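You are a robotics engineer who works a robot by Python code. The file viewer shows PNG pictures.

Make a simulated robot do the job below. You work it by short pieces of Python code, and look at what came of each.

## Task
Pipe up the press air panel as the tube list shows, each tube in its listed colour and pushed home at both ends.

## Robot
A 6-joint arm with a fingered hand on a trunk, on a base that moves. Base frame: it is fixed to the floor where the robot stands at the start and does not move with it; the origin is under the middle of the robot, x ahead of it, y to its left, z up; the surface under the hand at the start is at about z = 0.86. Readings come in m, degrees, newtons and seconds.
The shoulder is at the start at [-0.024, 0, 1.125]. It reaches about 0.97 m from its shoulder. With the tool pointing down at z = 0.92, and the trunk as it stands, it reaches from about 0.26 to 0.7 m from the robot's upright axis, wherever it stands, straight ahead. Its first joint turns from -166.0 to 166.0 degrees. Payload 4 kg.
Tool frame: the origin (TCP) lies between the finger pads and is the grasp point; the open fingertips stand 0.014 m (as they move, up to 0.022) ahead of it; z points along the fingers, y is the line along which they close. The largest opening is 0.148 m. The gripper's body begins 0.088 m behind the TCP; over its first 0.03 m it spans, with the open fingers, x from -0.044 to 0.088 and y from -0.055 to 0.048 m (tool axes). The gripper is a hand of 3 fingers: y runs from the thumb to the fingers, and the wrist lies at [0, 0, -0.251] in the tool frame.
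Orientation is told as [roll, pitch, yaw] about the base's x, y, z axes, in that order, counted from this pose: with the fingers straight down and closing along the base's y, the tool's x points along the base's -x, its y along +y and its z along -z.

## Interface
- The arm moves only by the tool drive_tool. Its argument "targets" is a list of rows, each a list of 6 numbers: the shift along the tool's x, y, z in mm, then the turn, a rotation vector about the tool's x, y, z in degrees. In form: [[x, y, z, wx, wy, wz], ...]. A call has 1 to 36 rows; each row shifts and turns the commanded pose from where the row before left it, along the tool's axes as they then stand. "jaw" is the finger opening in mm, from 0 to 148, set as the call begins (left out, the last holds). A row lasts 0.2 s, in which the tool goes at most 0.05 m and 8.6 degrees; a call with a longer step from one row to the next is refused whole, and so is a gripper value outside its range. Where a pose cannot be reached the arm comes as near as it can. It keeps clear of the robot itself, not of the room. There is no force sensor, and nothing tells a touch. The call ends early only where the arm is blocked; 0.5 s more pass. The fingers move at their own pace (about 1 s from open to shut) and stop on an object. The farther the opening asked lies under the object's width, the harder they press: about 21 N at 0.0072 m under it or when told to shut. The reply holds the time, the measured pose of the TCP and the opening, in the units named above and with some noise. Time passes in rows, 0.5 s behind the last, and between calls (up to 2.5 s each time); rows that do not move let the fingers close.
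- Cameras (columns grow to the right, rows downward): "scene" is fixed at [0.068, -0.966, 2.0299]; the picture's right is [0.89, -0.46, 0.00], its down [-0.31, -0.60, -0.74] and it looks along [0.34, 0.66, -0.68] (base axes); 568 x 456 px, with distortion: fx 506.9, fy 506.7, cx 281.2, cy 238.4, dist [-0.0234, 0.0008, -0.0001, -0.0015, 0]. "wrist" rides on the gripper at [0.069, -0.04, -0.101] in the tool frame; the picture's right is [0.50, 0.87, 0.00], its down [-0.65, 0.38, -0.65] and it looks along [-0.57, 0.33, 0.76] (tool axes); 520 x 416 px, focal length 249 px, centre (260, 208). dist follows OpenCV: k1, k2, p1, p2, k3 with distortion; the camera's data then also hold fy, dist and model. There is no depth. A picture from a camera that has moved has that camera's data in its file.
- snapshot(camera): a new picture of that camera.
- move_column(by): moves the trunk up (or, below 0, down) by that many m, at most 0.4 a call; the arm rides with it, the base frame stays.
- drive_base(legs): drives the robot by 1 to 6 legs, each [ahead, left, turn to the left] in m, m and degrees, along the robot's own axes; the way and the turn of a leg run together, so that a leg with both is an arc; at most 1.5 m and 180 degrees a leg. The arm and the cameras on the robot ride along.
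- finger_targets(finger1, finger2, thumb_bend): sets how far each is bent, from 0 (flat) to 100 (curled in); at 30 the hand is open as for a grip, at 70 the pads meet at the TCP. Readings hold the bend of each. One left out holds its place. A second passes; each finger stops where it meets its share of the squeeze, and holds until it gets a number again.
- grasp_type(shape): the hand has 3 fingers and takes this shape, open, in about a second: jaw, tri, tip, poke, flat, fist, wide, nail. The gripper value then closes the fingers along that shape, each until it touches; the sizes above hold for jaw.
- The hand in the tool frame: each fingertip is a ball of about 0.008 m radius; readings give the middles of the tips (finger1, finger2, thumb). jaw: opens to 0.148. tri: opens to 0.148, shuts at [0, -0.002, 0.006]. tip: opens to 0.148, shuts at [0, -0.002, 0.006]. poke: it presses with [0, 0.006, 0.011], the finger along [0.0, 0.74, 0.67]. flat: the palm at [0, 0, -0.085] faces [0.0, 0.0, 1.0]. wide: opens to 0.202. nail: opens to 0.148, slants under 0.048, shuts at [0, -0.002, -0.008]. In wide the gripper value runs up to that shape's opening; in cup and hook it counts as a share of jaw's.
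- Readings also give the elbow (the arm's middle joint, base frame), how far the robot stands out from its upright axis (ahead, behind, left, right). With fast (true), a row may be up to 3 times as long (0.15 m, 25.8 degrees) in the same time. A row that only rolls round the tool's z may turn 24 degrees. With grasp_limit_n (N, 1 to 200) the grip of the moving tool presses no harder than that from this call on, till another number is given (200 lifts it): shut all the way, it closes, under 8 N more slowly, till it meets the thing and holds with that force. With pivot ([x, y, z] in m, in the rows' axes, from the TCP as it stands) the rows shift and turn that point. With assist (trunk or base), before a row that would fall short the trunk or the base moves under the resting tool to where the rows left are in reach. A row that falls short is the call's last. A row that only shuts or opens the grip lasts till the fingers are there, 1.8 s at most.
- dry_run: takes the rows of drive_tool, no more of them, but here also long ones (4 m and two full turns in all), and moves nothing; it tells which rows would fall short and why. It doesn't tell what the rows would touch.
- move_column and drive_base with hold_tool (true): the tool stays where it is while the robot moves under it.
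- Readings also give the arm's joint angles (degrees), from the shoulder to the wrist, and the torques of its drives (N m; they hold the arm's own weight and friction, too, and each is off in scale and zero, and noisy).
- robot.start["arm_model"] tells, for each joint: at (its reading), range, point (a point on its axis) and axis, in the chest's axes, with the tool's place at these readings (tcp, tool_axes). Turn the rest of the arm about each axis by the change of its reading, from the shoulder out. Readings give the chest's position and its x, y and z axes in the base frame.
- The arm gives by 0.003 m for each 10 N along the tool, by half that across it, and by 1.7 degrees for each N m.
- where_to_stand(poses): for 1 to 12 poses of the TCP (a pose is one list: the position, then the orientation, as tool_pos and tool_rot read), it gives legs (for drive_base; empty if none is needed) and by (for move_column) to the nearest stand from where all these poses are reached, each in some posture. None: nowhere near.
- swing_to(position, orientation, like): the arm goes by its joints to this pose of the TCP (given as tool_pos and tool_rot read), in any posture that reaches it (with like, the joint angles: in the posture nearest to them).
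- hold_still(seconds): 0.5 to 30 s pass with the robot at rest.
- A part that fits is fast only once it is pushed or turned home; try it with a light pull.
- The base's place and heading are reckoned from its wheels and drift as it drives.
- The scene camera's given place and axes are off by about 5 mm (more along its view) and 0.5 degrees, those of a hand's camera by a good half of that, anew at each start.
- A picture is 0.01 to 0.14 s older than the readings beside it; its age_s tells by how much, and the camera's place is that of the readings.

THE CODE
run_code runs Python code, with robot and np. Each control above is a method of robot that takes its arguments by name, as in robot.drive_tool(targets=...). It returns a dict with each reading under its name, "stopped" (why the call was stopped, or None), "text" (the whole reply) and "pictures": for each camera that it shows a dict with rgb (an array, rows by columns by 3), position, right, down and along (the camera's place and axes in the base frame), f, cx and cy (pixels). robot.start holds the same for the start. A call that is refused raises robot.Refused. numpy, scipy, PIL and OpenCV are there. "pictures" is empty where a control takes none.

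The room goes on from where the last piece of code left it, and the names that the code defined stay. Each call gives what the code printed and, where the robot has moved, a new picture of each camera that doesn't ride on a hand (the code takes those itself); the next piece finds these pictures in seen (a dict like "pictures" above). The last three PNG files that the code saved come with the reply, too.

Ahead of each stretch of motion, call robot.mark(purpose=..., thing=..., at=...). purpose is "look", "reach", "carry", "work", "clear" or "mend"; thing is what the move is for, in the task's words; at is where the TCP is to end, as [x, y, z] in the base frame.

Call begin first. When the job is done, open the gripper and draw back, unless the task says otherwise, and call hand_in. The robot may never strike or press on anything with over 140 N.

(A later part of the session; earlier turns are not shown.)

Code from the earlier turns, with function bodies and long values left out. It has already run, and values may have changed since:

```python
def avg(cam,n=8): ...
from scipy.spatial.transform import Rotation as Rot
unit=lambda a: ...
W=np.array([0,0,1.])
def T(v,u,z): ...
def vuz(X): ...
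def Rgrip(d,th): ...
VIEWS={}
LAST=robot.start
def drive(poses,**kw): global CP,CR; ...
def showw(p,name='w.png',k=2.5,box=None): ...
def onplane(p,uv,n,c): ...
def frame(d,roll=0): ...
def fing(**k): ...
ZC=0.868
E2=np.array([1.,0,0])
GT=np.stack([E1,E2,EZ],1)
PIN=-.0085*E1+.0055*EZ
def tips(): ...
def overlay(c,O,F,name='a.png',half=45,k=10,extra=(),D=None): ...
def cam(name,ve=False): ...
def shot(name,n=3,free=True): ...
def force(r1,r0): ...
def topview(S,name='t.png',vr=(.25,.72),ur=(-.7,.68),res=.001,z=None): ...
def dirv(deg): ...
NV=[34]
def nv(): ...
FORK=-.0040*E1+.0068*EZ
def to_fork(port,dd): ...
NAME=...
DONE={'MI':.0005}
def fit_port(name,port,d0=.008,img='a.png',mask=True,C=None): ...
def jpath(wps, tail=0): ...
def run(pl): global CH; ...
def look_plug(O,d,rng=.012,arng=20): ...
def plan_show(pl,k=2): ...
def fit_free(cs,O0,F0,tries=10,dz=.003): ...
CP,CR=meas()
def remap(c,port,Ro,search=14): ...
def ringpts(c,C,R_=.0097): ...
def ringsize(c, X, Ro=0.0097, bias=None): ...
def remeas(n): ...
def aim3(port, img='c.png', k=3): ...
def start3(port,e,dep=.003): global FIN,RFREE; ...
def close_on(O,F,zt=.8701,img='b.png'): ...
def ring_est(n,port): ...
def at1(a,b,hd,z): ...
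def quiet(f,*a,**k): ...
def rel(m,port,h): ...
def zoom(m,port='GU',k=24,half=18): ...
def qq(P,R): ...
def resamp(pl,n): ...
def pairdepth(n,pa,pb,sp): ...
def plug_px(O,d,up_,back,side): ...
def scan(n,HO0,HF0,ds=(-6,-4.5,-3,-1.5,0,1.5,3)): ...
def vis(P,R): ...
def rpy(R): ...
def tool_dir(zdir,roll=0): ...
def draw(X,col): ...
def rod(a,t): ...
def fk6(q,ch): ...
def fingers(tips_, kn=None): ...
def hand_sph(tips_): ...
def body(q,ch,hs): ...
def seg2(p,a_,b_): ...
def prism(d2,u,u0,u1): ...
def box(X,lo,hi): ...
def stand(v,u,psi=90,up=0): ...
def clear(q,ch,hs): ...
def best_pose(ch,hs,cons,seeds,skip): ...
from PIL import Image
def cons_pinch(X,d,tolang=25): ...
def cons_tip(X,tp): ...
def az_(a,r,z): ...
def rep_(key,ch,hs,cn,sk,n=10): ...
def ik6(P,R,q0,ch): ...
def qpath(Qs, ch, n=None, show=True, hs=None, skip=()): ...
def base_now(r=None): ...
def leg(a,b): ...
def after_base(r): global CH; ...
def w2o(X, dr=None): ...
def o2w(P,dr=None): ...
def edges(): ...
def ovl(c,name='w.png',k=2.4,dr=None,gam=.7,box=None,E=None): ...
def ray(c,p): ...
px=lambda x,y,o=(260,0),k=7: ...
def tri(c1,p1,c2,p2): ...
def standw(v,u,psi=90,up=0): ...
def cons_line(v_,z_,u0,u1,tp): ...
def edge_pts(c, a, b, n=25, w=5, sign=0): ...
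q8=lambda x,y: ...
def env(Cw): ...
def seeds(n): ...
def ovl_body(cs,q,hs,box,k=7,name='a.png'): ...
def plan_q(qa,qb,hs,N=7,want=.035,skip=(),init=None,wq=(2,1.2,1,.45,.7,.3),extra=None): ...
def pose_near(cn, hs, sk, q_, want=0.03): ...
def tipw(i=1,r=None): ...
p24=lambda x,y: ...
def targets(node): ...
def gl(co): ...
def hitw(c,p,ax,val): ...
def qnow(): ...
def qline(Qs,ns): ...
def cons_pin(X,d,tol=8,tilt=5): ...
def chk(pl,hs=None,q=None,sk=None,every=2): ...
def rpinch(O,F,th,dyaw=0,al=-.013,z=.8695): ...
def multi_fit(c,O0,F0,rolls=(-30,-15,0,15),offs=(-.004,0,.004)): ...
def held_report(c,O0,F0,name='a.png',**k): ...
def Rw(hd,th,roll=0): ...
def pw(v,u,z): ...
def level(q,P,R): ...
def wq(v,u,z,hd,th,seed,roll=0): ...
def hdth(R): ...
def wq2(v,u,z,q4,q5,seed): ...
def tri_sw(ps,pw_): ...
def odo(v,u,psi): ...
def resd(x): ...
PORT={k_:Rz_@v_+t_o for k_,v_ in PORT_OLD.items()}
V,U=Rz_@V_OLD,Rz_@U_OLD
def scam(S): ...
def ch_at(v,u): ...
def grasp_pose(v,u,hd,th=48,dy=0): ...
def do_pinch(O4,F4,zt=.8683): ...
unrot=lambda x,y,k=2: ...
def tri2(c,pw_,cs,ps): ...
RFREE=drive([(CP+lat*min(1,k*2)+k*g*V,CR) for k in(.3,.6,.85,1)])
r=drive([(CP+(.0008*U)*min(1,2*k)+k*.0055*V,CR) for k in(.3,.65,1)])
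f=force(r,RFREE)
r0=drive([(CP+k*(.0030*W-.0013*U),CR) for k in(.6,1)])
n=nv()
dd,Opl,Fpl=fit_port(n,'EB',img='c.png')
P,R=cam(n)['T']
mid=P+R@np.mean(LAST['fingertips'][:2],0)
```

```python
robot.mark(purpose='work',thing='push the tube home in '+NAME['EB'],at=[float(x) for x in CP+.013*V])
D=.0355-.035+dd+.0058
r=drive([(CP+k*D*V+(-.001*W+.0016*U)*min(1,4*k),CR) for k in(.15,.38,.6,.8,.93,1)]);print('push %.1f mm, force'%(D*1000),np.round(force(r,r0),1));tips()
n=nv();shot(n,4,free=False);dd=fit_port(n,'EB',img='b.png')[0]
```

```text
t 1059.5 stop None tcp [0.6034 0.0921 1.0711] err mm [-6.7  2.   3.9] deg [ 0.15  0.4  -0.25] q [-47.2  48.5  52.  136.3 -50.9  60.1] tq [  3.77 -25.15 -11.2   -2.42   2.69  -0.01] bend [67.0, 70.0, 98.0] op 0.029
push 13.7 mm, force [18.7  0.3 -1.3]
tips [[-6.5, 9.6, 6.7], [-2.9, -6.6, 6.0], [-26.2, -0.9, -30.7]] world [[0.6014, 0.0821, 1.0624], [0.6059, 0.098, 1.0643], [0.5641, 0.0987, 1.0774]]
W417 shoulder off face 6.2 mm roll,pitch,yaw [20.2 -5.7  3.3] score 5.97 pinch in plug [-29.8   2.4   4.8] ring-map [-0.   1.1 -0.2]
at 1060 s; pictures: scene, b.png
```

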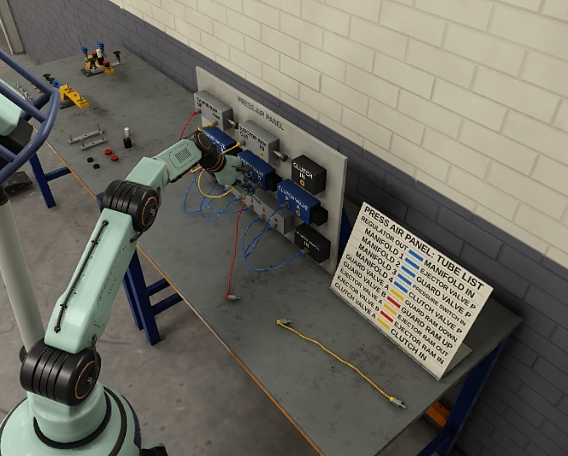

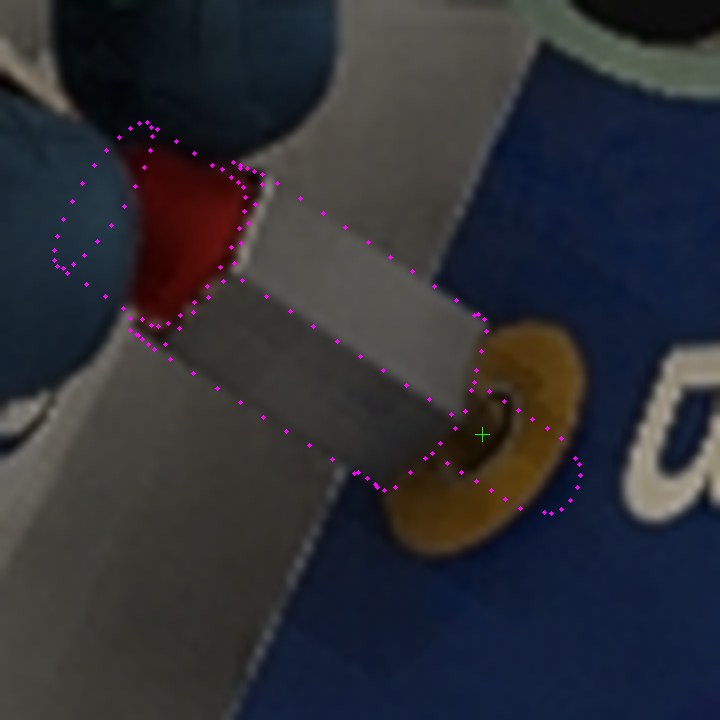

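```python
robot.mark(purpose='mend',thing='red tube at EJECTOR VALVE B: set the fork again',at=[float(x) for x in CP-.0135*V-.0015*W])
r=drive([(CP-.006*V,CR),(CP-.011*V-.0004*W,CR),(CP-.0138*V-.0013*W-.0003*U,CR)]);print('force',np.round(force(r,r0),1));tips()
n=nv();shot(n,5);dd,Opl,Fpl=fit_port(n,'EB',img='c.png');showw(VIEWS[n],'a.png',2)
P,R=cam(n)['T'];mid=P+R@np.mean(LAST['fingertips'][:2],0);print('fork - collar rear',np.round(vuz(mid-(Opl-.028*Fpl[:,0]))*1000,1),'fork - ring',np.round(vuz(mid-(Opl+dd*Fpl[:,0]))*1000,1))
for k in range(296,330):
    nn='W%d'%k
    if nn in VIEWS:
        cc=cam(nn);P,R=cc['T'];t=np.array(VIEWS[nn]['r']['fingertips']);print(nn,np.round(vuz(P+R@t[:2].mean(0)),4),'cmd',np.round(vuz(VIEWS[nn]['cmd'][0]),4),'gap %.1f'%(1000*np.linalg.norm(t[0]-t[1])),hdth(R),np.round(VIEWS[nn]['r']['joint torques'],1))
```

```text
t 1061.7 stop None tcp [0.5977 0.09   1.0687] err mm [1.3 0.2 2.8] deg [ 0.27 -0.22 -0.01] q [-47.3  46.3  56.7 134.2 -48.8  62.9] tq [ -2.33 -22.    -6.39   0.09   0.07   0.04] bend [71.0, 67.0, 96.0] op 0.0281
force [-1.2  0.1 -3. ]
tips [[-7.0, 3.2, 4.8], [-7.2, -9.3, 8.4], [-24.8, 0.9, -34.3]] world [[0.5951, 0.0866, 1.0607], [0.5989, 0.0985, 1.0571], [0.5567, 0.095, 1.0783]]
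W418 shoulder off face 7.2 mm roll,pitch,yaw [-39.4  -4.2   2.7] score 6.26 pinch in plug [-37.8   4.7   0.6] ring-map [-0.   0.6 -1.8]
fork - collar rear [-10.1   4.2  -0.2] fork - ring [-45.1   2.6  -2.7]
W296 [0.6078 0.1469 1.0625] cmd [0.6103 0.1474 1.0743] gap 25.9 (2, 41, 4) [ -1.  -17.8  -0.9  -7.2  -0.2   0.4   0.1]
W297 [0.6086 0.1491 1.0602] cmd [0.6104 0.15   1.0729] gap 25.9 (2, 41, 4) [ -0.7 -17.5  -1.1  -7.4  -0.1   0.4   0.1]
W298 [0.6086 0.1491 1.0602] cmd [0.6104 0.15   1.0729] gap 25.9 (2, 41, 4) [ -0.7 -17.5  -1.1  -7.4  -0.1   0.4   0.1]
W299 [0.6108 0.1482 1.0604] cmd [0.6139 0.1488 1.0727] gap 25.8 (2, 41, 4) [ -0.7 -18.   -1.1  -8.   -0.3   0.5   0. ]
W300 [0.6108 0.1482 1.0604] cmd [0.6139 0.1488 1.0727] gap 25.8 (2, 41, 4) [ -0.7 -18.   -1.1  -8.   -0.3   0.5   0. ]
W301 [0.6156 0.1477 1.0638] cmd [0.6187 0.1479 1.0763] gap 25.7 (2, 41, 4) [ -0.1 -18.3  -1.2  -8.6  -0.4   0.8   0.1]
W302 [0.6138 0.1466 1.0646] cmd [0.6187 0.1479 1.0763] gap 37.3 (2, 41, 4) [ -0.9 -18.4  -0.8  -7.2  -0.2   0.4   0.1]
W303 [0.5934 0.1477 1.0582] cmd [0.5922 0.1484 1.0667] gap 18.7 (2, 41, 4) [ -0.8 -17.8  -0.9  -7.   -0.3   0.5   0.1]
W304 [0.6034 0.1472 1.0581] cmd [0.6069 0.1487 1.0667] gap 18.2 (2, 41, 4) [  0.5 -18.8  -1.  -12.8  -1.1   1.7   0.1]
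W305 [0.5905 0.1475 1.0544] cmd [0.5949 0.1485 1.0667] gap 39.5 (2, 41, 4) [ -0.8 -17.3  -1.   -6.9  -0.2   0.3   0.1]
W306 [ 0.3715 -0.0445  0.9158] cmd [ 0.3729 -0.0471  0.9276] gap 39.5 (-54, 45, 0) [ -0.6 -13.   -0.8  -3.    0.   -0.6   0. ]
W307 [ 0.4102 -0.0637  0.8699] cmd [ 0.4122 -0.0649  0.8815] gap 39.5 (-59, 47, 0) [ -0.7 -17.2  -0.8  -1.8  -0.   -0.6   0. ]
W308 [ 0.4155 -0.0666  0.8683] cmd [ 0.4128 -0.0631  0.8785] gap 28.4 (-58, 47, 0) [ -0.6 -16.8  -1.   -2.2  -0.   -0.7   0.1]
W309 [ 0.4151 -0.0672  0.8679] cmd [ 0.4128 -0.0631  0.8785] gap 28.4 (-59, 47, 0) [ -0.6 -16.8  -1.   -2.2  -0.   -0.7   0.1]
W310 [ 0.4127 -0.0566  0.9093] cmd [ 0.4087 -0.0552  0.9185] gap 27.9 (-58, 47, 0) [ -0.4 -15.1  -0.9  -3.1  -0.   -0.8   0.1]
W311 [ 0.3948 -0.0423  0.8675] cmd [ 0.3966 -0.046   0.8817] gap 39.5 (-73, 48, 0) [ -1.  -17.2  -0.9  -2.6  -0.1  -0.6   0.1]
W312 [ 0.4003 -0.0552  0.8683] cmd [ 0.4028 -0.0562  0.8815] gap 37.9 (-75, 48, 0) [ -0.5 -17.4  -0.7  -2.8  -0.1  -0.6   0.1]
W313 [ 0.4035 -0.0576  0.8682] cmd [ 0.4028 -0.0562  0.8785] gap 27.4 (-75, 48, 0) [ -0.9 -16.5  -1.   -2.   -0.1   0.4   0.1]
W314 [ 0.3986 -0.046   0.9107] cmd [ 0.3976 -0.0463  0.9235] gap 26.1 (-75, 48, 0) [ -0.8 -16.6  -1.2  -3.6  -0.2  -0.8   0.1]
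W315 [0.6014 0.1707 1.1824] cmd [0.6007 0.1726 1.1968] gap 25.7 (0, 51, 2) [ -0.8 -16.2  -0.9  -7.4  -0.3   0.5   0.1]
W316 [0.6014 0.1707 1.1824] cmd [0.6007 0.1726 1.1968] gap 25.7 (0, 51, 2) [ -0.8 -16.2  -0.9  -7.4  -0.3   0.5   0.1]
W317 [0.6119 0.172  1.1837] cmd [0.6109 0.1732 1.198 ] gap 25.7 (0, 51, 2) [ -1.1 -16.   -0.9  -8.2  -0.2   0.4   0. ]
W318 [0.6119 0.172  1.1837] cmd [0.6109 0.1732 1.198 ] gap 25.7 (0, 51, 2) [ -1.1 -16.   -0.9  -8.2  -0.2   0.4   0. ]
W319 [0.6154 0.1728 1.1841] cmd [0.6157 0.173  1.1982] gap 25.7 (0, 51, 2) [ -0.9 -16.4  -1.   -7.7  -0.4   0.5   0.1]
W320 [0.6154 0.1728 1.1841] cmd [0.6157 0.173  1.1982] gap 25.7 (0, 51, 2) [ -0.9 -16.4  -1.   -7.7  -0.4   0.5   0.1]
W321 [0.6182 0.1723 1.1836] cmd [0.6192 0.1722 1.1982] gap 26.6 (0, 51, 2) [ -0.3 -16.2  -1.   -8.6  -0.4   0.7   0.1]
W322 [0.6204 0.1727 1.1843] cmd [0.6229 0.1722 1.1982] gap 26.6 (0, 51, 2) [  0.4 -15.9  -1.1  -8.8  -0.6   0.8   0.1]
W323 [0.6225 0.1714 1.1829] cmd [0.6234 0.1715 1.1964] gap 26.6 (0, 51, 2) [  0.2 -15.7  -0.9  -8.3  -0.6   0.4   0.1]
W324 [0.6206 0.1711 1.1833] cmd [0.6234 0.1715 1.1964] gap 37.6 (0, 51, 2) [ -0.9 -16.5  -0.8  -7.8  -0.3   0.4   0.1]
W325 [0.5922 0.1737 1.1768] cmd [0.5906 0.1738 1.1855] gap 17.9 (0, 51, 2) [ -0.9 -15.   -0.9  -8.   -0.3   0.3   0.1]
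W326 [0.6038 0.1736 1.1767] cmd [0.6069 0.1741 1.1855] gap 15.9 (0, 51, 2) [  0.2 -19.1  -0.8 -12.8  -1.4   1.5   0.1]
W327 [0.5891 0.1703 1.178 ] cmd [0.5907 0.172  1.1893] gap 36.1 (0, 51, 2) [ -0.9 -14.9  -1.3  -7.6  -0.2   0.3   0. ]
W328 [0.5912 0.1727 1.1829] cmd [0.5892 0.1735 1.1895] gap 15.1 (0, 51, 2) [ -0.8 -14.9  -1.   -7.7  -0.3   0.4   0.1]
W329 [0.6023 0.1726 1.1834] cmd [0.6065 0.1738 1.1888] gap 14.4 (0, 51, 2) [  2.  -14.7  -0.9 -11.6  -1.1   1.2   0.1]
at 1063 s; pictures: scene, c.png, a.png
```

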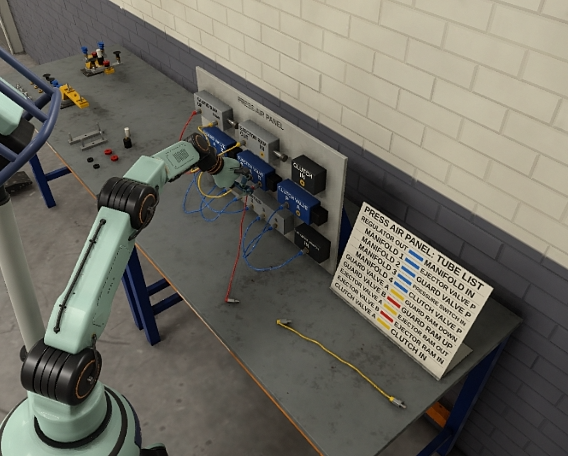

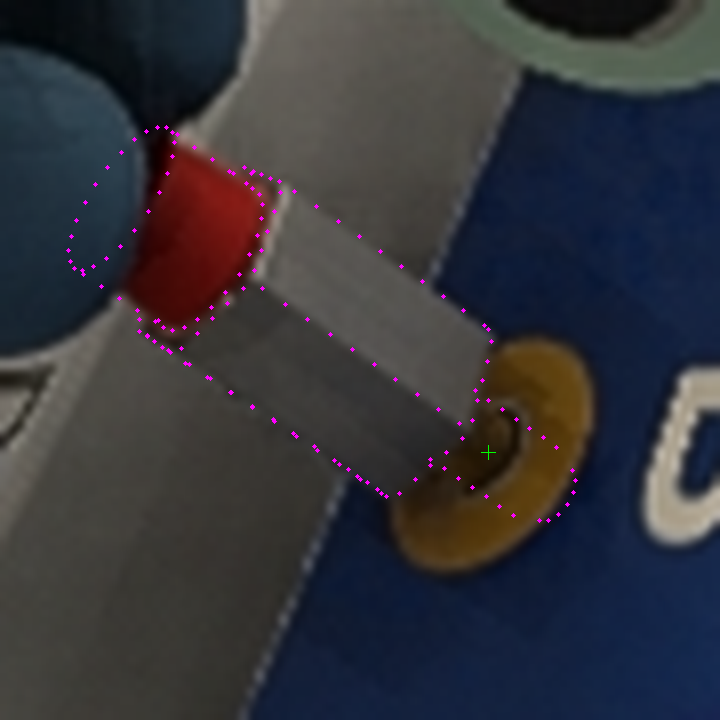

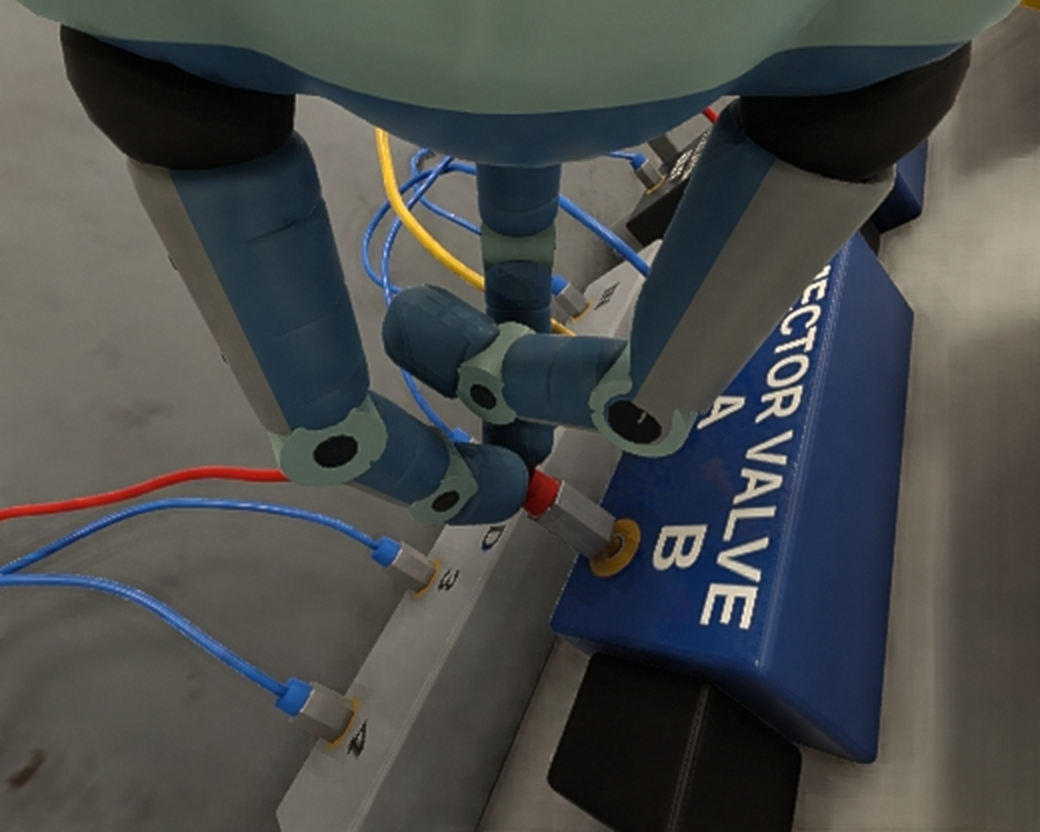

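```python
fing(finger1=63.5,finger2=63.5)
Pf=T(.5950,.0890,1.0655);print(np.round(vuz(Pf-CP)*1000,1))
r0=drive([(CP+k*(Pf-CP),CR) for k in(.6,1)])
n=nv();shot(n,5);dd,Opl,Fpl=fit_port(n,'EB',img='b.png',mask=False);showw(VIEWS[n],'a.png',2)
P,R=cam(n)['T'];mid=P+R@FORK;print('fork - collar rear',np.round(vuz(mid-(Opl-.028*Fpl[:,0]))*1000,1),'fork - ring',np.round(vuz(mid-(Opl+dd*Fpl[:,0]))*1000,1),FORK@GT)
```

```text
t 1064.0 stop None tcp [0.5987 0.0899 1.0658] err mm [ 2.3  0.1 -0.1] deg [ 0.27 -0.22 -0.11] q [-47.4  46.4  56.7 134.2 -48.8  62.9] tq [ -2.3  -25.07  -7.69  -0.45   0.36   0.09] bend [63.0, 63.0, 96.0] op 0.0305
tips [[-11.6, 17.7, 5.8], [-9.6, -18.5, 5.8], [-24.9, -0.1, -33.2]] world [[0.5913, 0.0723, 1.0548], [0.5977, 0.108, 1.0541], [0.5585, 0.0959, 1.0744]]
[-1.3 -0.8 -0.4]
t 1065.2 stop None tcp [0.5956 0.0891 1.0662] err mm [0.6 0.1 0.7] deg [ 0.27 -0.22 -0.11] q [-47.5  46.1  57.3 134.  -48.7  63.3] tq [ -2.1  -24.59  -7.73  -0.45   0.33   0.07] bend [63.0, 63.0, 95.0] op 0.0268
W419 shoulder off face 6.6 mm roll,pitch,yaw [18.4 -4.9  0.2] score 6.31 pinch in plug [-43.6   0.4   0. ] ring-map [-0.   0.8 -2.9]
fork - collar rear [-10.   -0.6   2.3] fork - ring [-44.5  -0.7  -0.7] [-0.004   0.      0.0068]
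at 1065 s; pictures: scene, b.png, a.png
```

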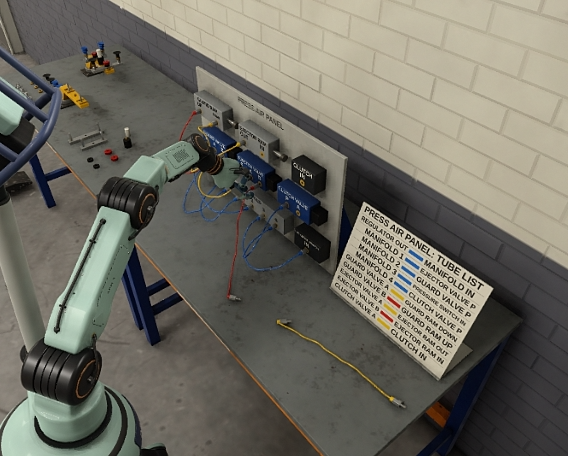

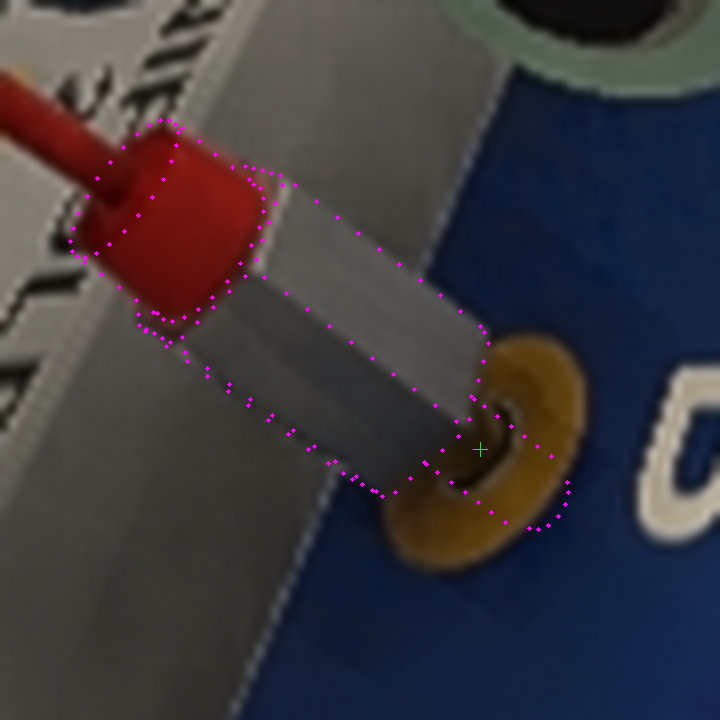

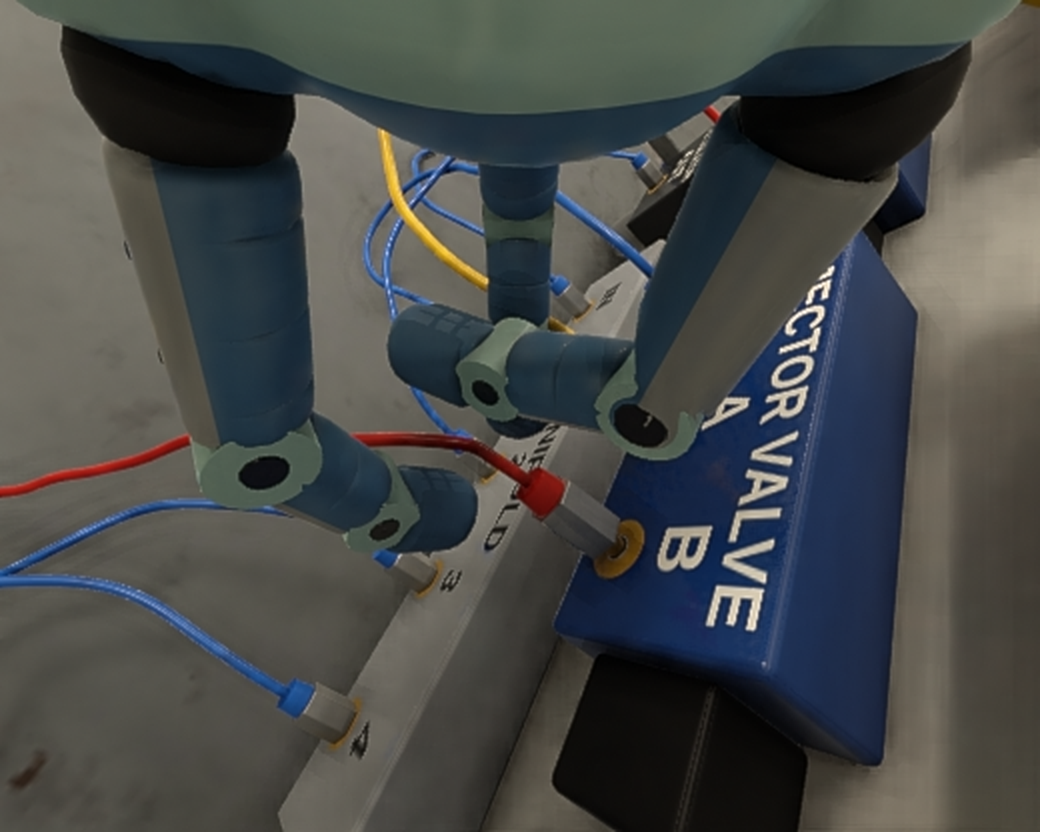

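```python
fing(finger1=70,finger2=70)
n=nv();shot(n,5);dd,Opl,Fpl=fit_port(n,'EB',img='c.png');showw(VIEWS[n],'a.png',2)
P,R=cam(n)['T'];mid=P+R@np.mean(LAST['fingertips'][:2],0);print('fork - collar rear',np.round(vuz(mid-(Opl-.028*Fpl[:,0]))*1000,1),'fork - ring',np.round(vuz(mid-(Opl+dd*Fpl[:,0]))*1000,1))
a=[np.clip(VIEWS[k]['rgb'],0,255).astype(np.uint8)[::-1,::-1][190:310,200:340] for k in('W303',n)]
Image.fromarray(np.hstack(a)).resize((280*5,120*5),Image.BICUBIC).save('b.png')
```

```text
t 1066.1 stop None tcp [0.5951 0.0892 1.066 ] err mm [0.1 0.2 0.5] deg [ 0.27 -0.22 -0.11] q [-47.5  46.   57.4 134.  -48.6  63.4] tq [ -2.08 -25.52  -7.68  -0.62   0.52   0.11] bend [69.0, 69.0, 96.0] op 0.0269
tips [[-5.6, 8.6, 6.6], [-4.5, -8.8, 6.7], [-25.1, 0.0, -28.4]] world [[0.594, 0.0802, 1.0579], [0.5972, 0.0974, 1.0575], [0.5579, 0.0945, 1.0709]]
W420 shoulder off face 6.3 mm roll,pitch,yaw [-39.1  -5.    0.7] score 6.78 pinch in plug [-39.3  -0.1   2.2] ring-map [-0.   0.6 -2.7]
fork - collar rear [-11.5  -0.2   1.3] fork - ring [-45.6  -0.6  -1.7]
at 1067 s; pictures: scene, c.png, a.png, b.png
```

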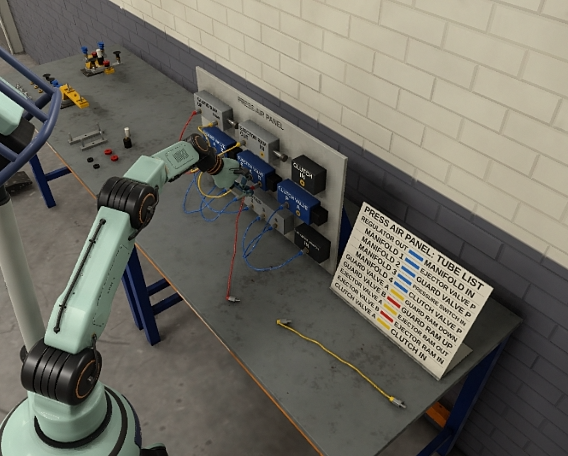

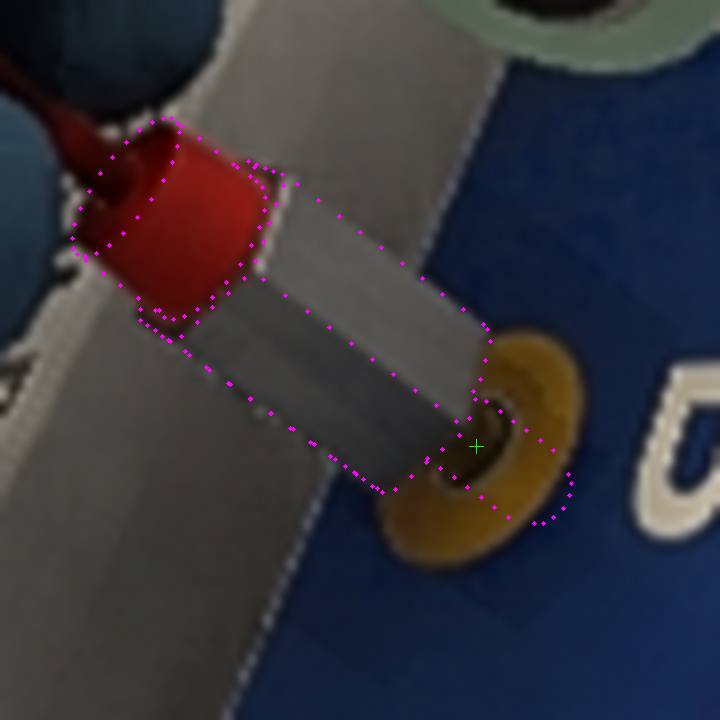

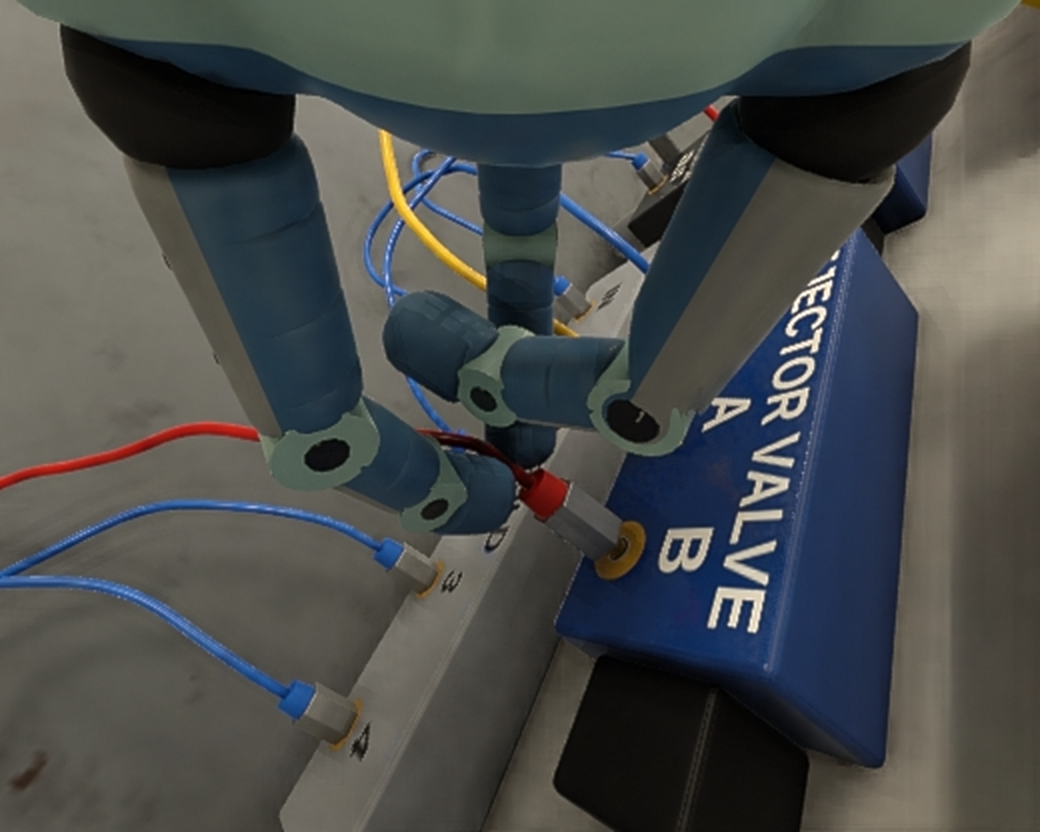

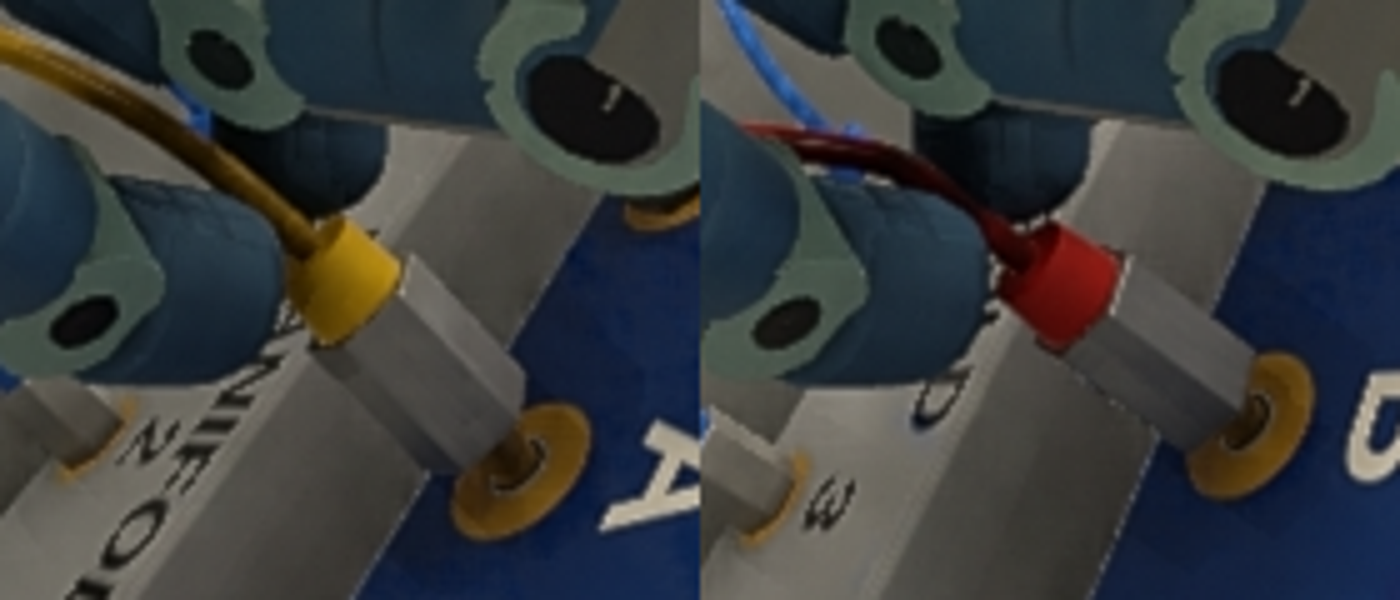

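```python
robot.mark(purpose='work',thing='push the tube home in '+NAME['EB'],at=[float(x) for x in CP+.016*V])
fk_=np.mean(LAST['fingertips'][:2],0);F0_=CP+CR@fk_;R0_=CR.copy();D=.0393-.035+dd+.0056
pl=[]
for k,a in((.06,2.5),(.15,5.5),(.28,7.5),(.48,7.5),(.68,7.5),(.85,7.5),(.95,7.5),(1,7.5)):
    R=Rot.from_rotvec(W*np.radians(a)).as_matrix()@R0_;pl.append((F0_+k*D*V+.0005*U*min(1,4*k)-R@fk_,R))
r=drive(pl);print('push %.1f mm, force'%(D*1000),np.round(force(r,r0),1));tips()
n=nv();shot(n,4,free=False);dd=fit_port(n,'EB',img='b.png')[0]
```

```text
t 1068.6 stop None tcp [0.6041 0.0911 1.0648] err mm [-7.   1.7 -0.7] deg [-0.    0.31 -0.04] q [-45.6  45.5  58.1 138.  -43.3  53.5] tq [  1.95 -27.88 -13.52  -2.3    2.78   0.1 ] bend [69.0, 70.0, 99.0] op 0.0287
push 16.2 mm, force [16.7  1.6  2.8]
tips [[-2.4, 8.6, 6.4], [-2.7, -7.6, 6.4], [-25.6, -0.6, -30.1]] world [[0.6064, 0.0821, 1.0589], [0.6062, 0.0983, 1.0577], [0.5651, 0.0922, 1.0709]]
W421 shoulder off face -0.1 mm roll,pitch,yaw [21.8 -1.5 -0.4] score 6.48 pinch in plug [-34.4  -0.2  -0.1] ring-map [-0.   1.1 -2.8]
at 1069 s; pictures: scene, b.png
```

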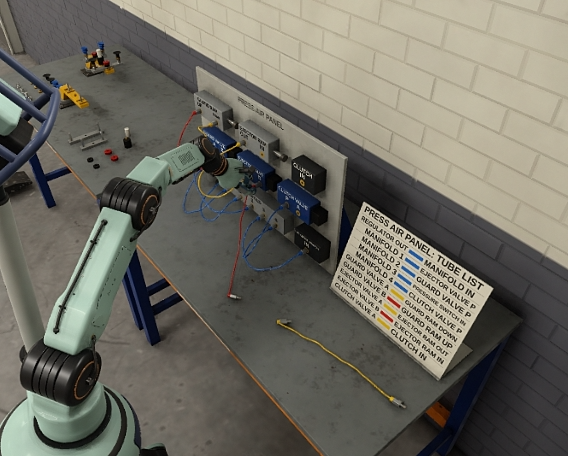

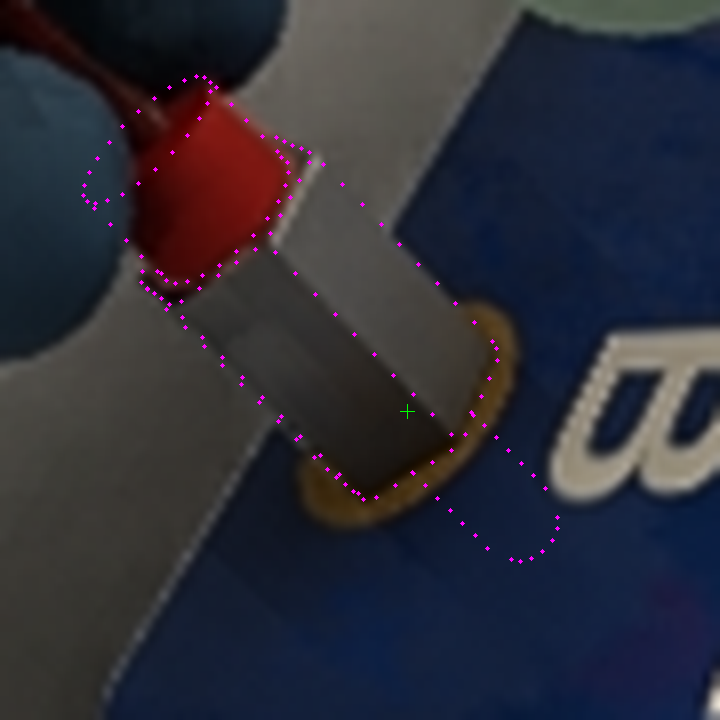

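```python
robot.mark(purpose='clear',thing='tube at '+NAME['EB'],at=[float(x) for x in CP-.014*V])
r=drive([(CP-k*V,CR) for k in(.007,.014)]);print('pull',np.round(force(r,r0),1))
r=fing(finger1=62.7,finger2=62.7)
n=nv();shot(n,3);DONE['EB']=fit_port(n,'EB',mask=False)[0]
S=avg('scene',8);topview(S,'t.png',vr=(.30,.50),ur=(-.22,.06),res=.00028)
```

```text
t 1069.8 stop None tcp [0.5965 0.0899 1.0679] err mm [-0.6  0.4  2.4] deg [ 0.1  -0.19 -0.21] q [-46.1  43.4  62.2 135.7 -41.7  56.6] tq [ -3.87 -23.36  -6.22   0.07   0.05   0.12] bend [69.0, 68.0, 99.0] op 0.0297
pull [-3.6  0.8 -1.1]
t 1071.2 stop None tcp [0.595  0.0902 1.0658] err mm [-2.2  0.8  0.3] deg [ 0.2  -0.09 -0.02] q [-46.2  43.3  62.5 135.6 -41.8  56.8] tq [ -2.   -24.26  -7.58  -0.38   0.36   0.09] bend [62.0, 62.0, 97.0] op 0.0309
tips [[-11.0, 19.1, 5.8], [-11.7, -19.8, 5.5], [-25.4, 0.3, -33.0]] world [[0.5904, 0.0704, 1.0554], [0.5898, 0.1093, 1.0528], [0.5541, 0.0904, 1.074]]
W422 shoulder off face -0.4 mm roll,pitch,yaw [19.8 -3.9 -1.4] score 6.33 pinch in plug [-50.8   0.3  -4.3] ring-map [-0.  -0.5 -0.4]
at 1071 s; pictures: scene, a.png, t.png
```

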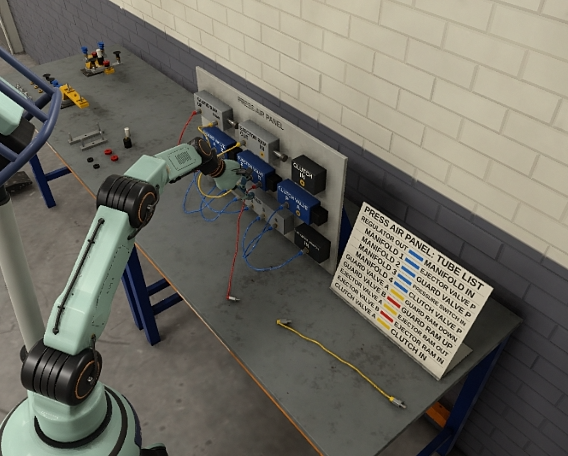

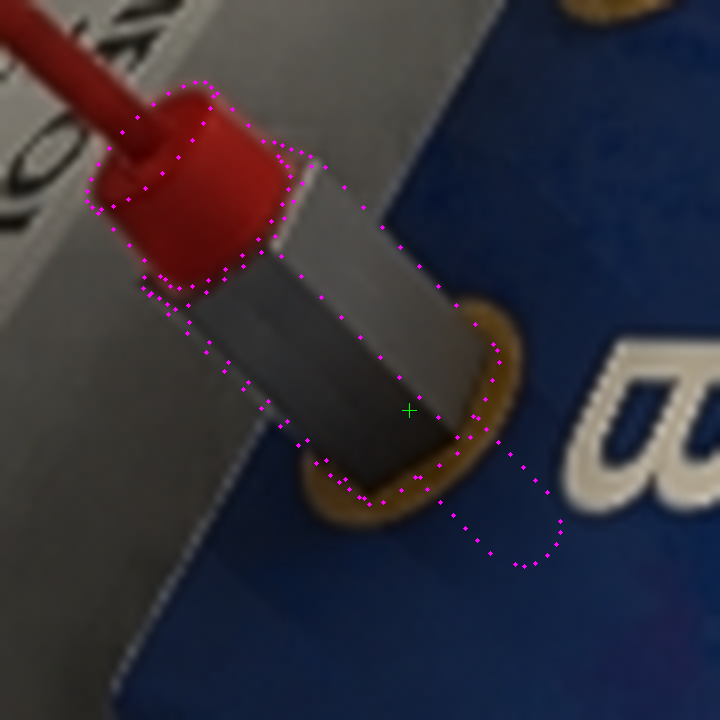

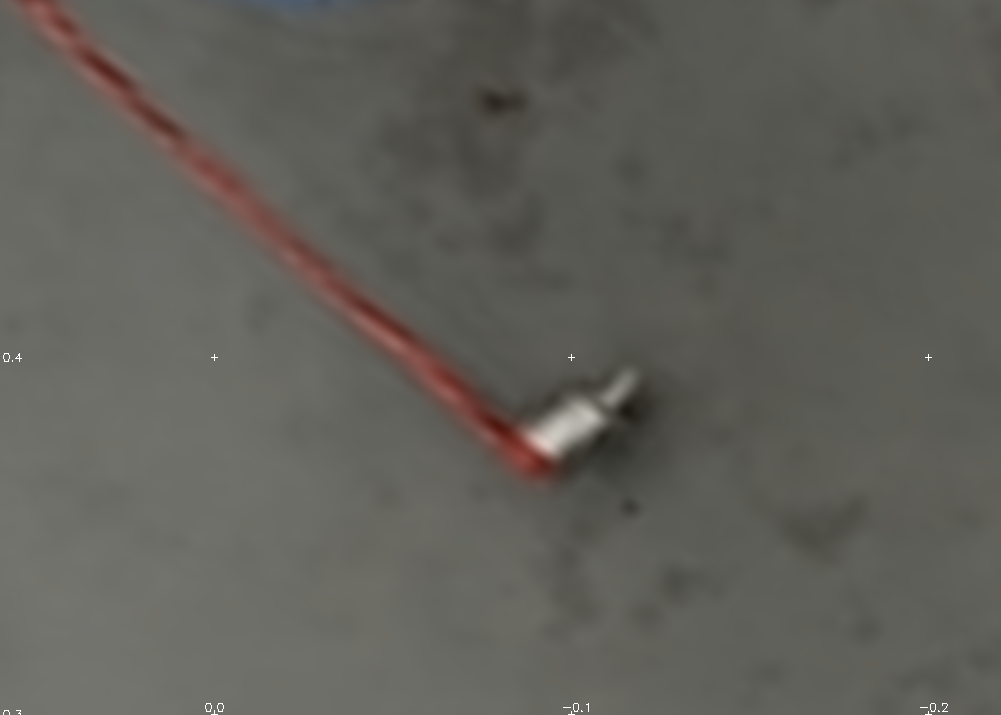

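```python
PORT['EB']=PORT['EB']-.001*W
OL=T(.388,-.107,ZC)
for hd in(-48,-58,-38):
  for th in(40,45,50):
    Pg_,R_=grasp_pose(.388,-.107,hd,th);print(hd,th,qq(Pg_,R_)[1],qq(Pg_+.05*W-.02*dirv(hd),R_)[1])
for th in(40,45,50):
    R_=Rgrip(V,th);print(th,qq(PORT['EI']-.025*V+.012*W,R_)[1])
```

```text
-48 40 [-46, 38, 111, 106, -47, 144] [-49, 32, 113, 112, -50, 138]
-48 45 [-48, 40, 112, 102, -52, 149] [-51, 34, 113, 108, -54, 144]
-48 50 [-49, 43, 111, 99, -56, 154] [-52, 36, 113, 104, -59, 148]
-58 40 [-46, 41, 105, 116, -52, 143] [-49, 35, 106, 121, -56, 138]
-58 45 [-48, 43, 105, 112, -57, 147] [-51, 37, 105, 117, -60, 142]
-58 50 [-49, 45, 104, 110, -61, 151] [-52, 39, 105, 114, -64, 146]
-38 40 [-45, 36, 117, 94, -42, 147] [-48, 29, 119, 102, -44, 139]
-38 45 [-47, 38, 118, 89, -47, 153] [-50, 31, 120, 97, -49, 146]
-38 50 [-48, 40, 118, 86, -53, 158] [-52, 33, 121, 93, -54, 152]
40 [-44, 43, 42, 152, -56, 37]
45 [-44, 39, 52, 145, -48, 45]
50 [-45, 36, 59, 136, -41, 53]
at 1071 s; pictures: none, as the robot has not moved
```

```python
d=dirv(-48);R=Rgrip(d,45);Pn=OL-.014*d-R@PIN+.055*W-.025*d+.016*(R@E2);print(np.round(vuz(Pn),3),np.round(vuz(R@E2),2))
pl,QQ=jpath([(CP+.035*W-.018*V,CR,2,1),(T(.48,.045,1.11),None,2,1),(T(.385,-.065,1.02),None,2,1),(Pn,R,3,1)]);plan_show(pl,2)
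robot.mark(purpose='reach',thing='red tube, second end',at=[float(x) for x in Pn])
r=run(pl)
O,F=look_plug(OL,dirv(-48));print(np.round(vuz(O),4),np.round(vuz(F[:,0]),3))
c=cam('W%d'%NV[0]);O,F=fit_free(c,O,F,tries=8);overlay(c,O,F,'a.png',k=8)
```

```text
[ 0.351 -0.09   0.933] [-0.74 -0.67  0.  ]
rows 16 q min [-52.  22.  63. 107. -54.  56.] max [-46.  43. 116. 136. -42. 146.] end [-52.  32. 116. 107. -54. 146.] pitch [49. 50. 51. 50. 48. 45.]
[0.593 0.089 1.074] wrist [0.429 0.101 1.263] cam [0.557 0.027 1.181] dir -1 pitch -9
[0.577 0.087 1.095] wrist [0.413 0.101 1.285] cam [0.541 0.025 1.202] dir -1 pitch -9
[0.53  0.067 1.105] wrist [0.372 0.093 1.298] cam [0.489 0.006 1.211] dir -7 pitch -10
[0.474 0.036 1.101] wrist [0.321 0.08  1.296] cam [ 0.424 -0.021  1.205] dir -16 pitch -11
[ 0.433 -0.009  1.066] wrist [0.291 0.061 1.26 ] cam [ 0.373 -0.056  1.169] dir -26 pitch -11
[ 0.396 -0.052  1.029] wrist [0.263 0.043 1.22 ] cam [ 0.327 -0.087  1.132] dir -36 pitch -9
[ 0.372 -0.075  0.986] wrist [0.247 0.04  1.171] cam [ 0.297 -0.1    1.087] dir -42 pitch -8
[ 0.357 -0.086  0.947] wrist [0.237 0.041 1.126] cam [ 0.278 -0.103  1.047] dir -47 pitch -6
[ 0.351 -0.09   0.933] wrist [0.233 0.042 1.11 ] cam [ 0.271 -0.104  1.032] dir -48 pitch -5
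t 1074.9 stop None tcp [ 0.3485 -0.0892  0.9318] err mm [-2.9  1.1 -0.8] deg [-0.07 -0.07 -0.05] q [-51.8  32.3 116.6 107.4 -54.3 146.4] tq [ -1.28 -18.39  -4.67  -0.19  -0.48   0.03] bend [62.0, 62.0, 97.0] op 0.0277
plug [ 0.389  -0.1139  0.8677] dir -56.8 roll 1.2 score 6.38
[ 0.389  -0.1139  0.8677] [ 0.548 -0.837  0.   ]
6.08 [ 0.3888 -0.114   0.8681] centre z 0.8681 dir -56.8 pitch 0.1
6.08 [ 0.3894 -0.114   0.8673] centre z 0.8672 dir -57.1 pitch 0.5
6.08 [ 0.3886 -0.1139  0.8683] centre z 0.8683 dir -56.7 pitch -0.1
6.07 [ 0.3898 -0.1141  0.8667] centre z 0.8666 dir -57.5 pitch 0.7
6.06 [ 0.3903 -0.1142  0.8661] centre z 0.8659 dir -57.7 pitch 1.0
at 1075 s; pictures: scene, w.png, a.png
```

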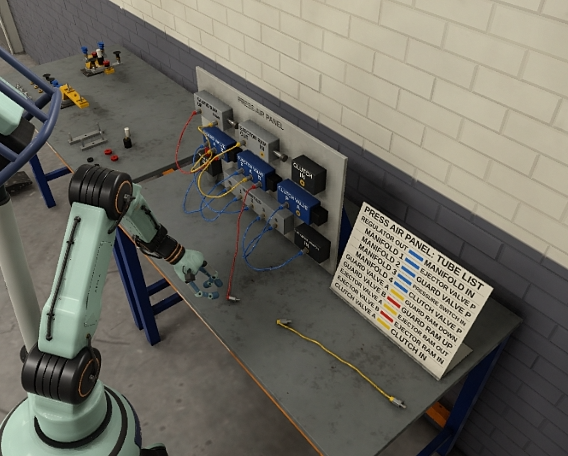

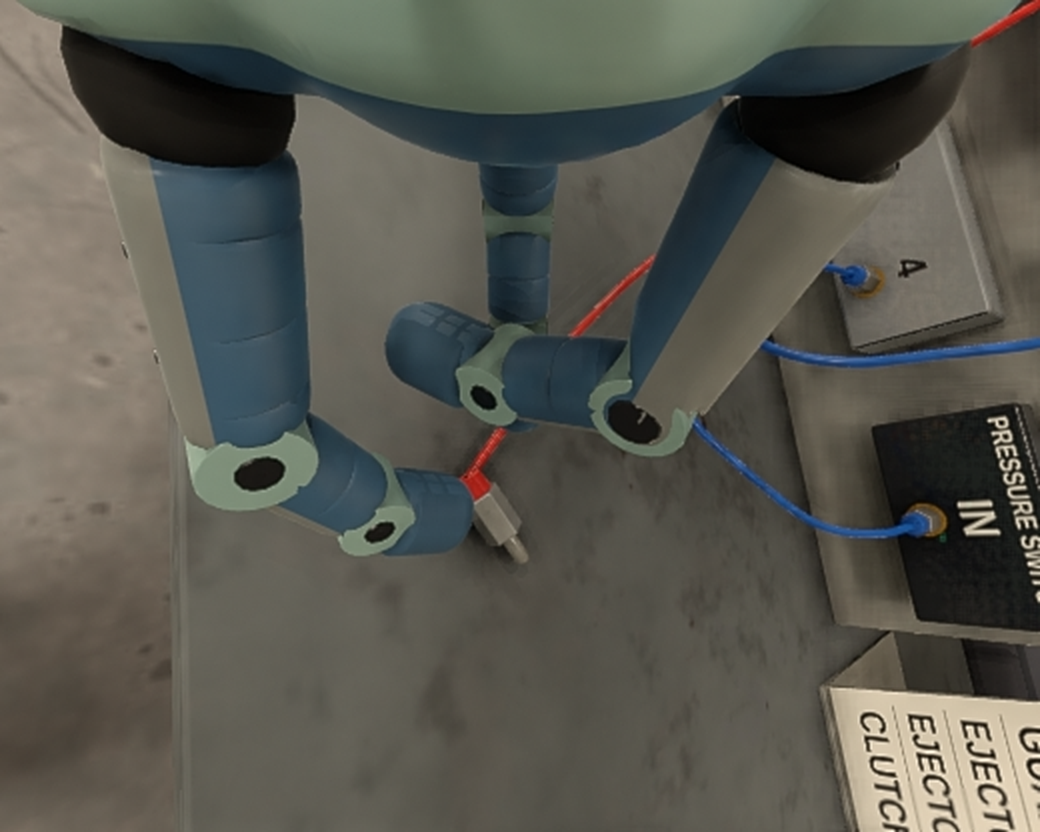

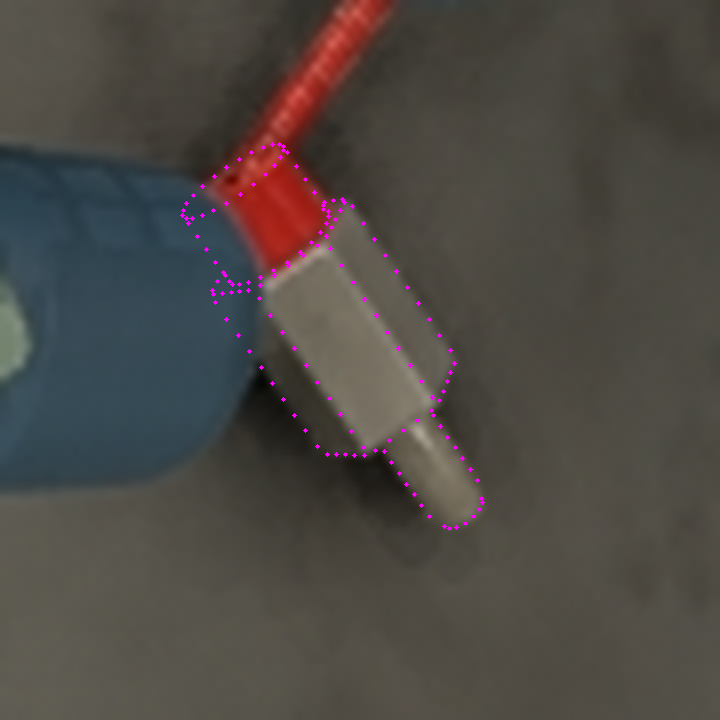

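```python
S=avg('scene',6);cs=scam(S);im=S['rgb'];red=im[...,0]-.5*(im[...,1]+im[...,2])
pts=[]
for y in range(225,297):
    row=red[y,222:245];k=int(row.argmax());w=np.clip(row[max(0,k-2):k+3]-5,0,None);pts.append((222+max(0,k-2)+w@np.arange(len(w))/w.sum(),y))
d=unit(F[:,0]*[1,1,0]);Fd=frame(d)
for px_ in((480,462),(500,432),(575,333),(612,293),(653,258)):
    r1=unit(ray(c,519-(px_[0]-.5)/2,415-(px_[1]-.5)/2));best=[]
    for p in pts:
        r2=unit(ray(cs,*p));A=np.stack([r1,-r2],1);t=np.linalg.lstsq(A,cs['position']-c['position'],rcond=None)[0];X1=c['position']+t[0]*r1;X2=cs['position']+t[1]*r2;best.append((np.linalg.norm(X1-X2),X1))
    e_,X=min(best,key=lambda t:t[0]);print(px_,round(e_*1000,1),np.round(vuz(X),3),'plug frame',np.round((X-O)@Fd*1000),'if on table',np.round((onplane(c,np.array([519-(px_[0]-.5)/2,415-(px_[1]-.5)/2]),W,.865)-O)@Fd*1000))
Image.fromarray(np.clip(S['rgb'],0,255).astype(np.uint8)[180:310,190:280]).resize((720,1040),Image.BICUBIC).save('a.png')
print(np.round(PIN@GT,4),np.round(E2@GT,2))
```

```text
(480, 462) 0.8 [ 0.375 -0.086  0.877] plug frame [-31.   4.   9.] if on table [-28.  11.  -3.]
(500, 432) 1.0 [ 0.385 -0.075  0.877] plug frame [-35.  19.   9.] if on table [-31.  27.  -3.]
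(575, 333) 0.7 [ 0.425 -0.033  0.887] plug frame [-48.  75.  19.] if on table [-43. 100.  -3.]
(612, 293) 0.6 [ 0.445 -0.014  0.895] plug frame [-53. 102.  27.] if on table [-47. 144.  -3.]
(653, 258) 0.6 [0.463 0.001 0.908] plug frame [-56. 125.  40.] if on table [-48. 199.  -3.]
[-0.0085  0.      0.0055] [0. 1. 0.]
at 1075 s; pictures: a.png
```

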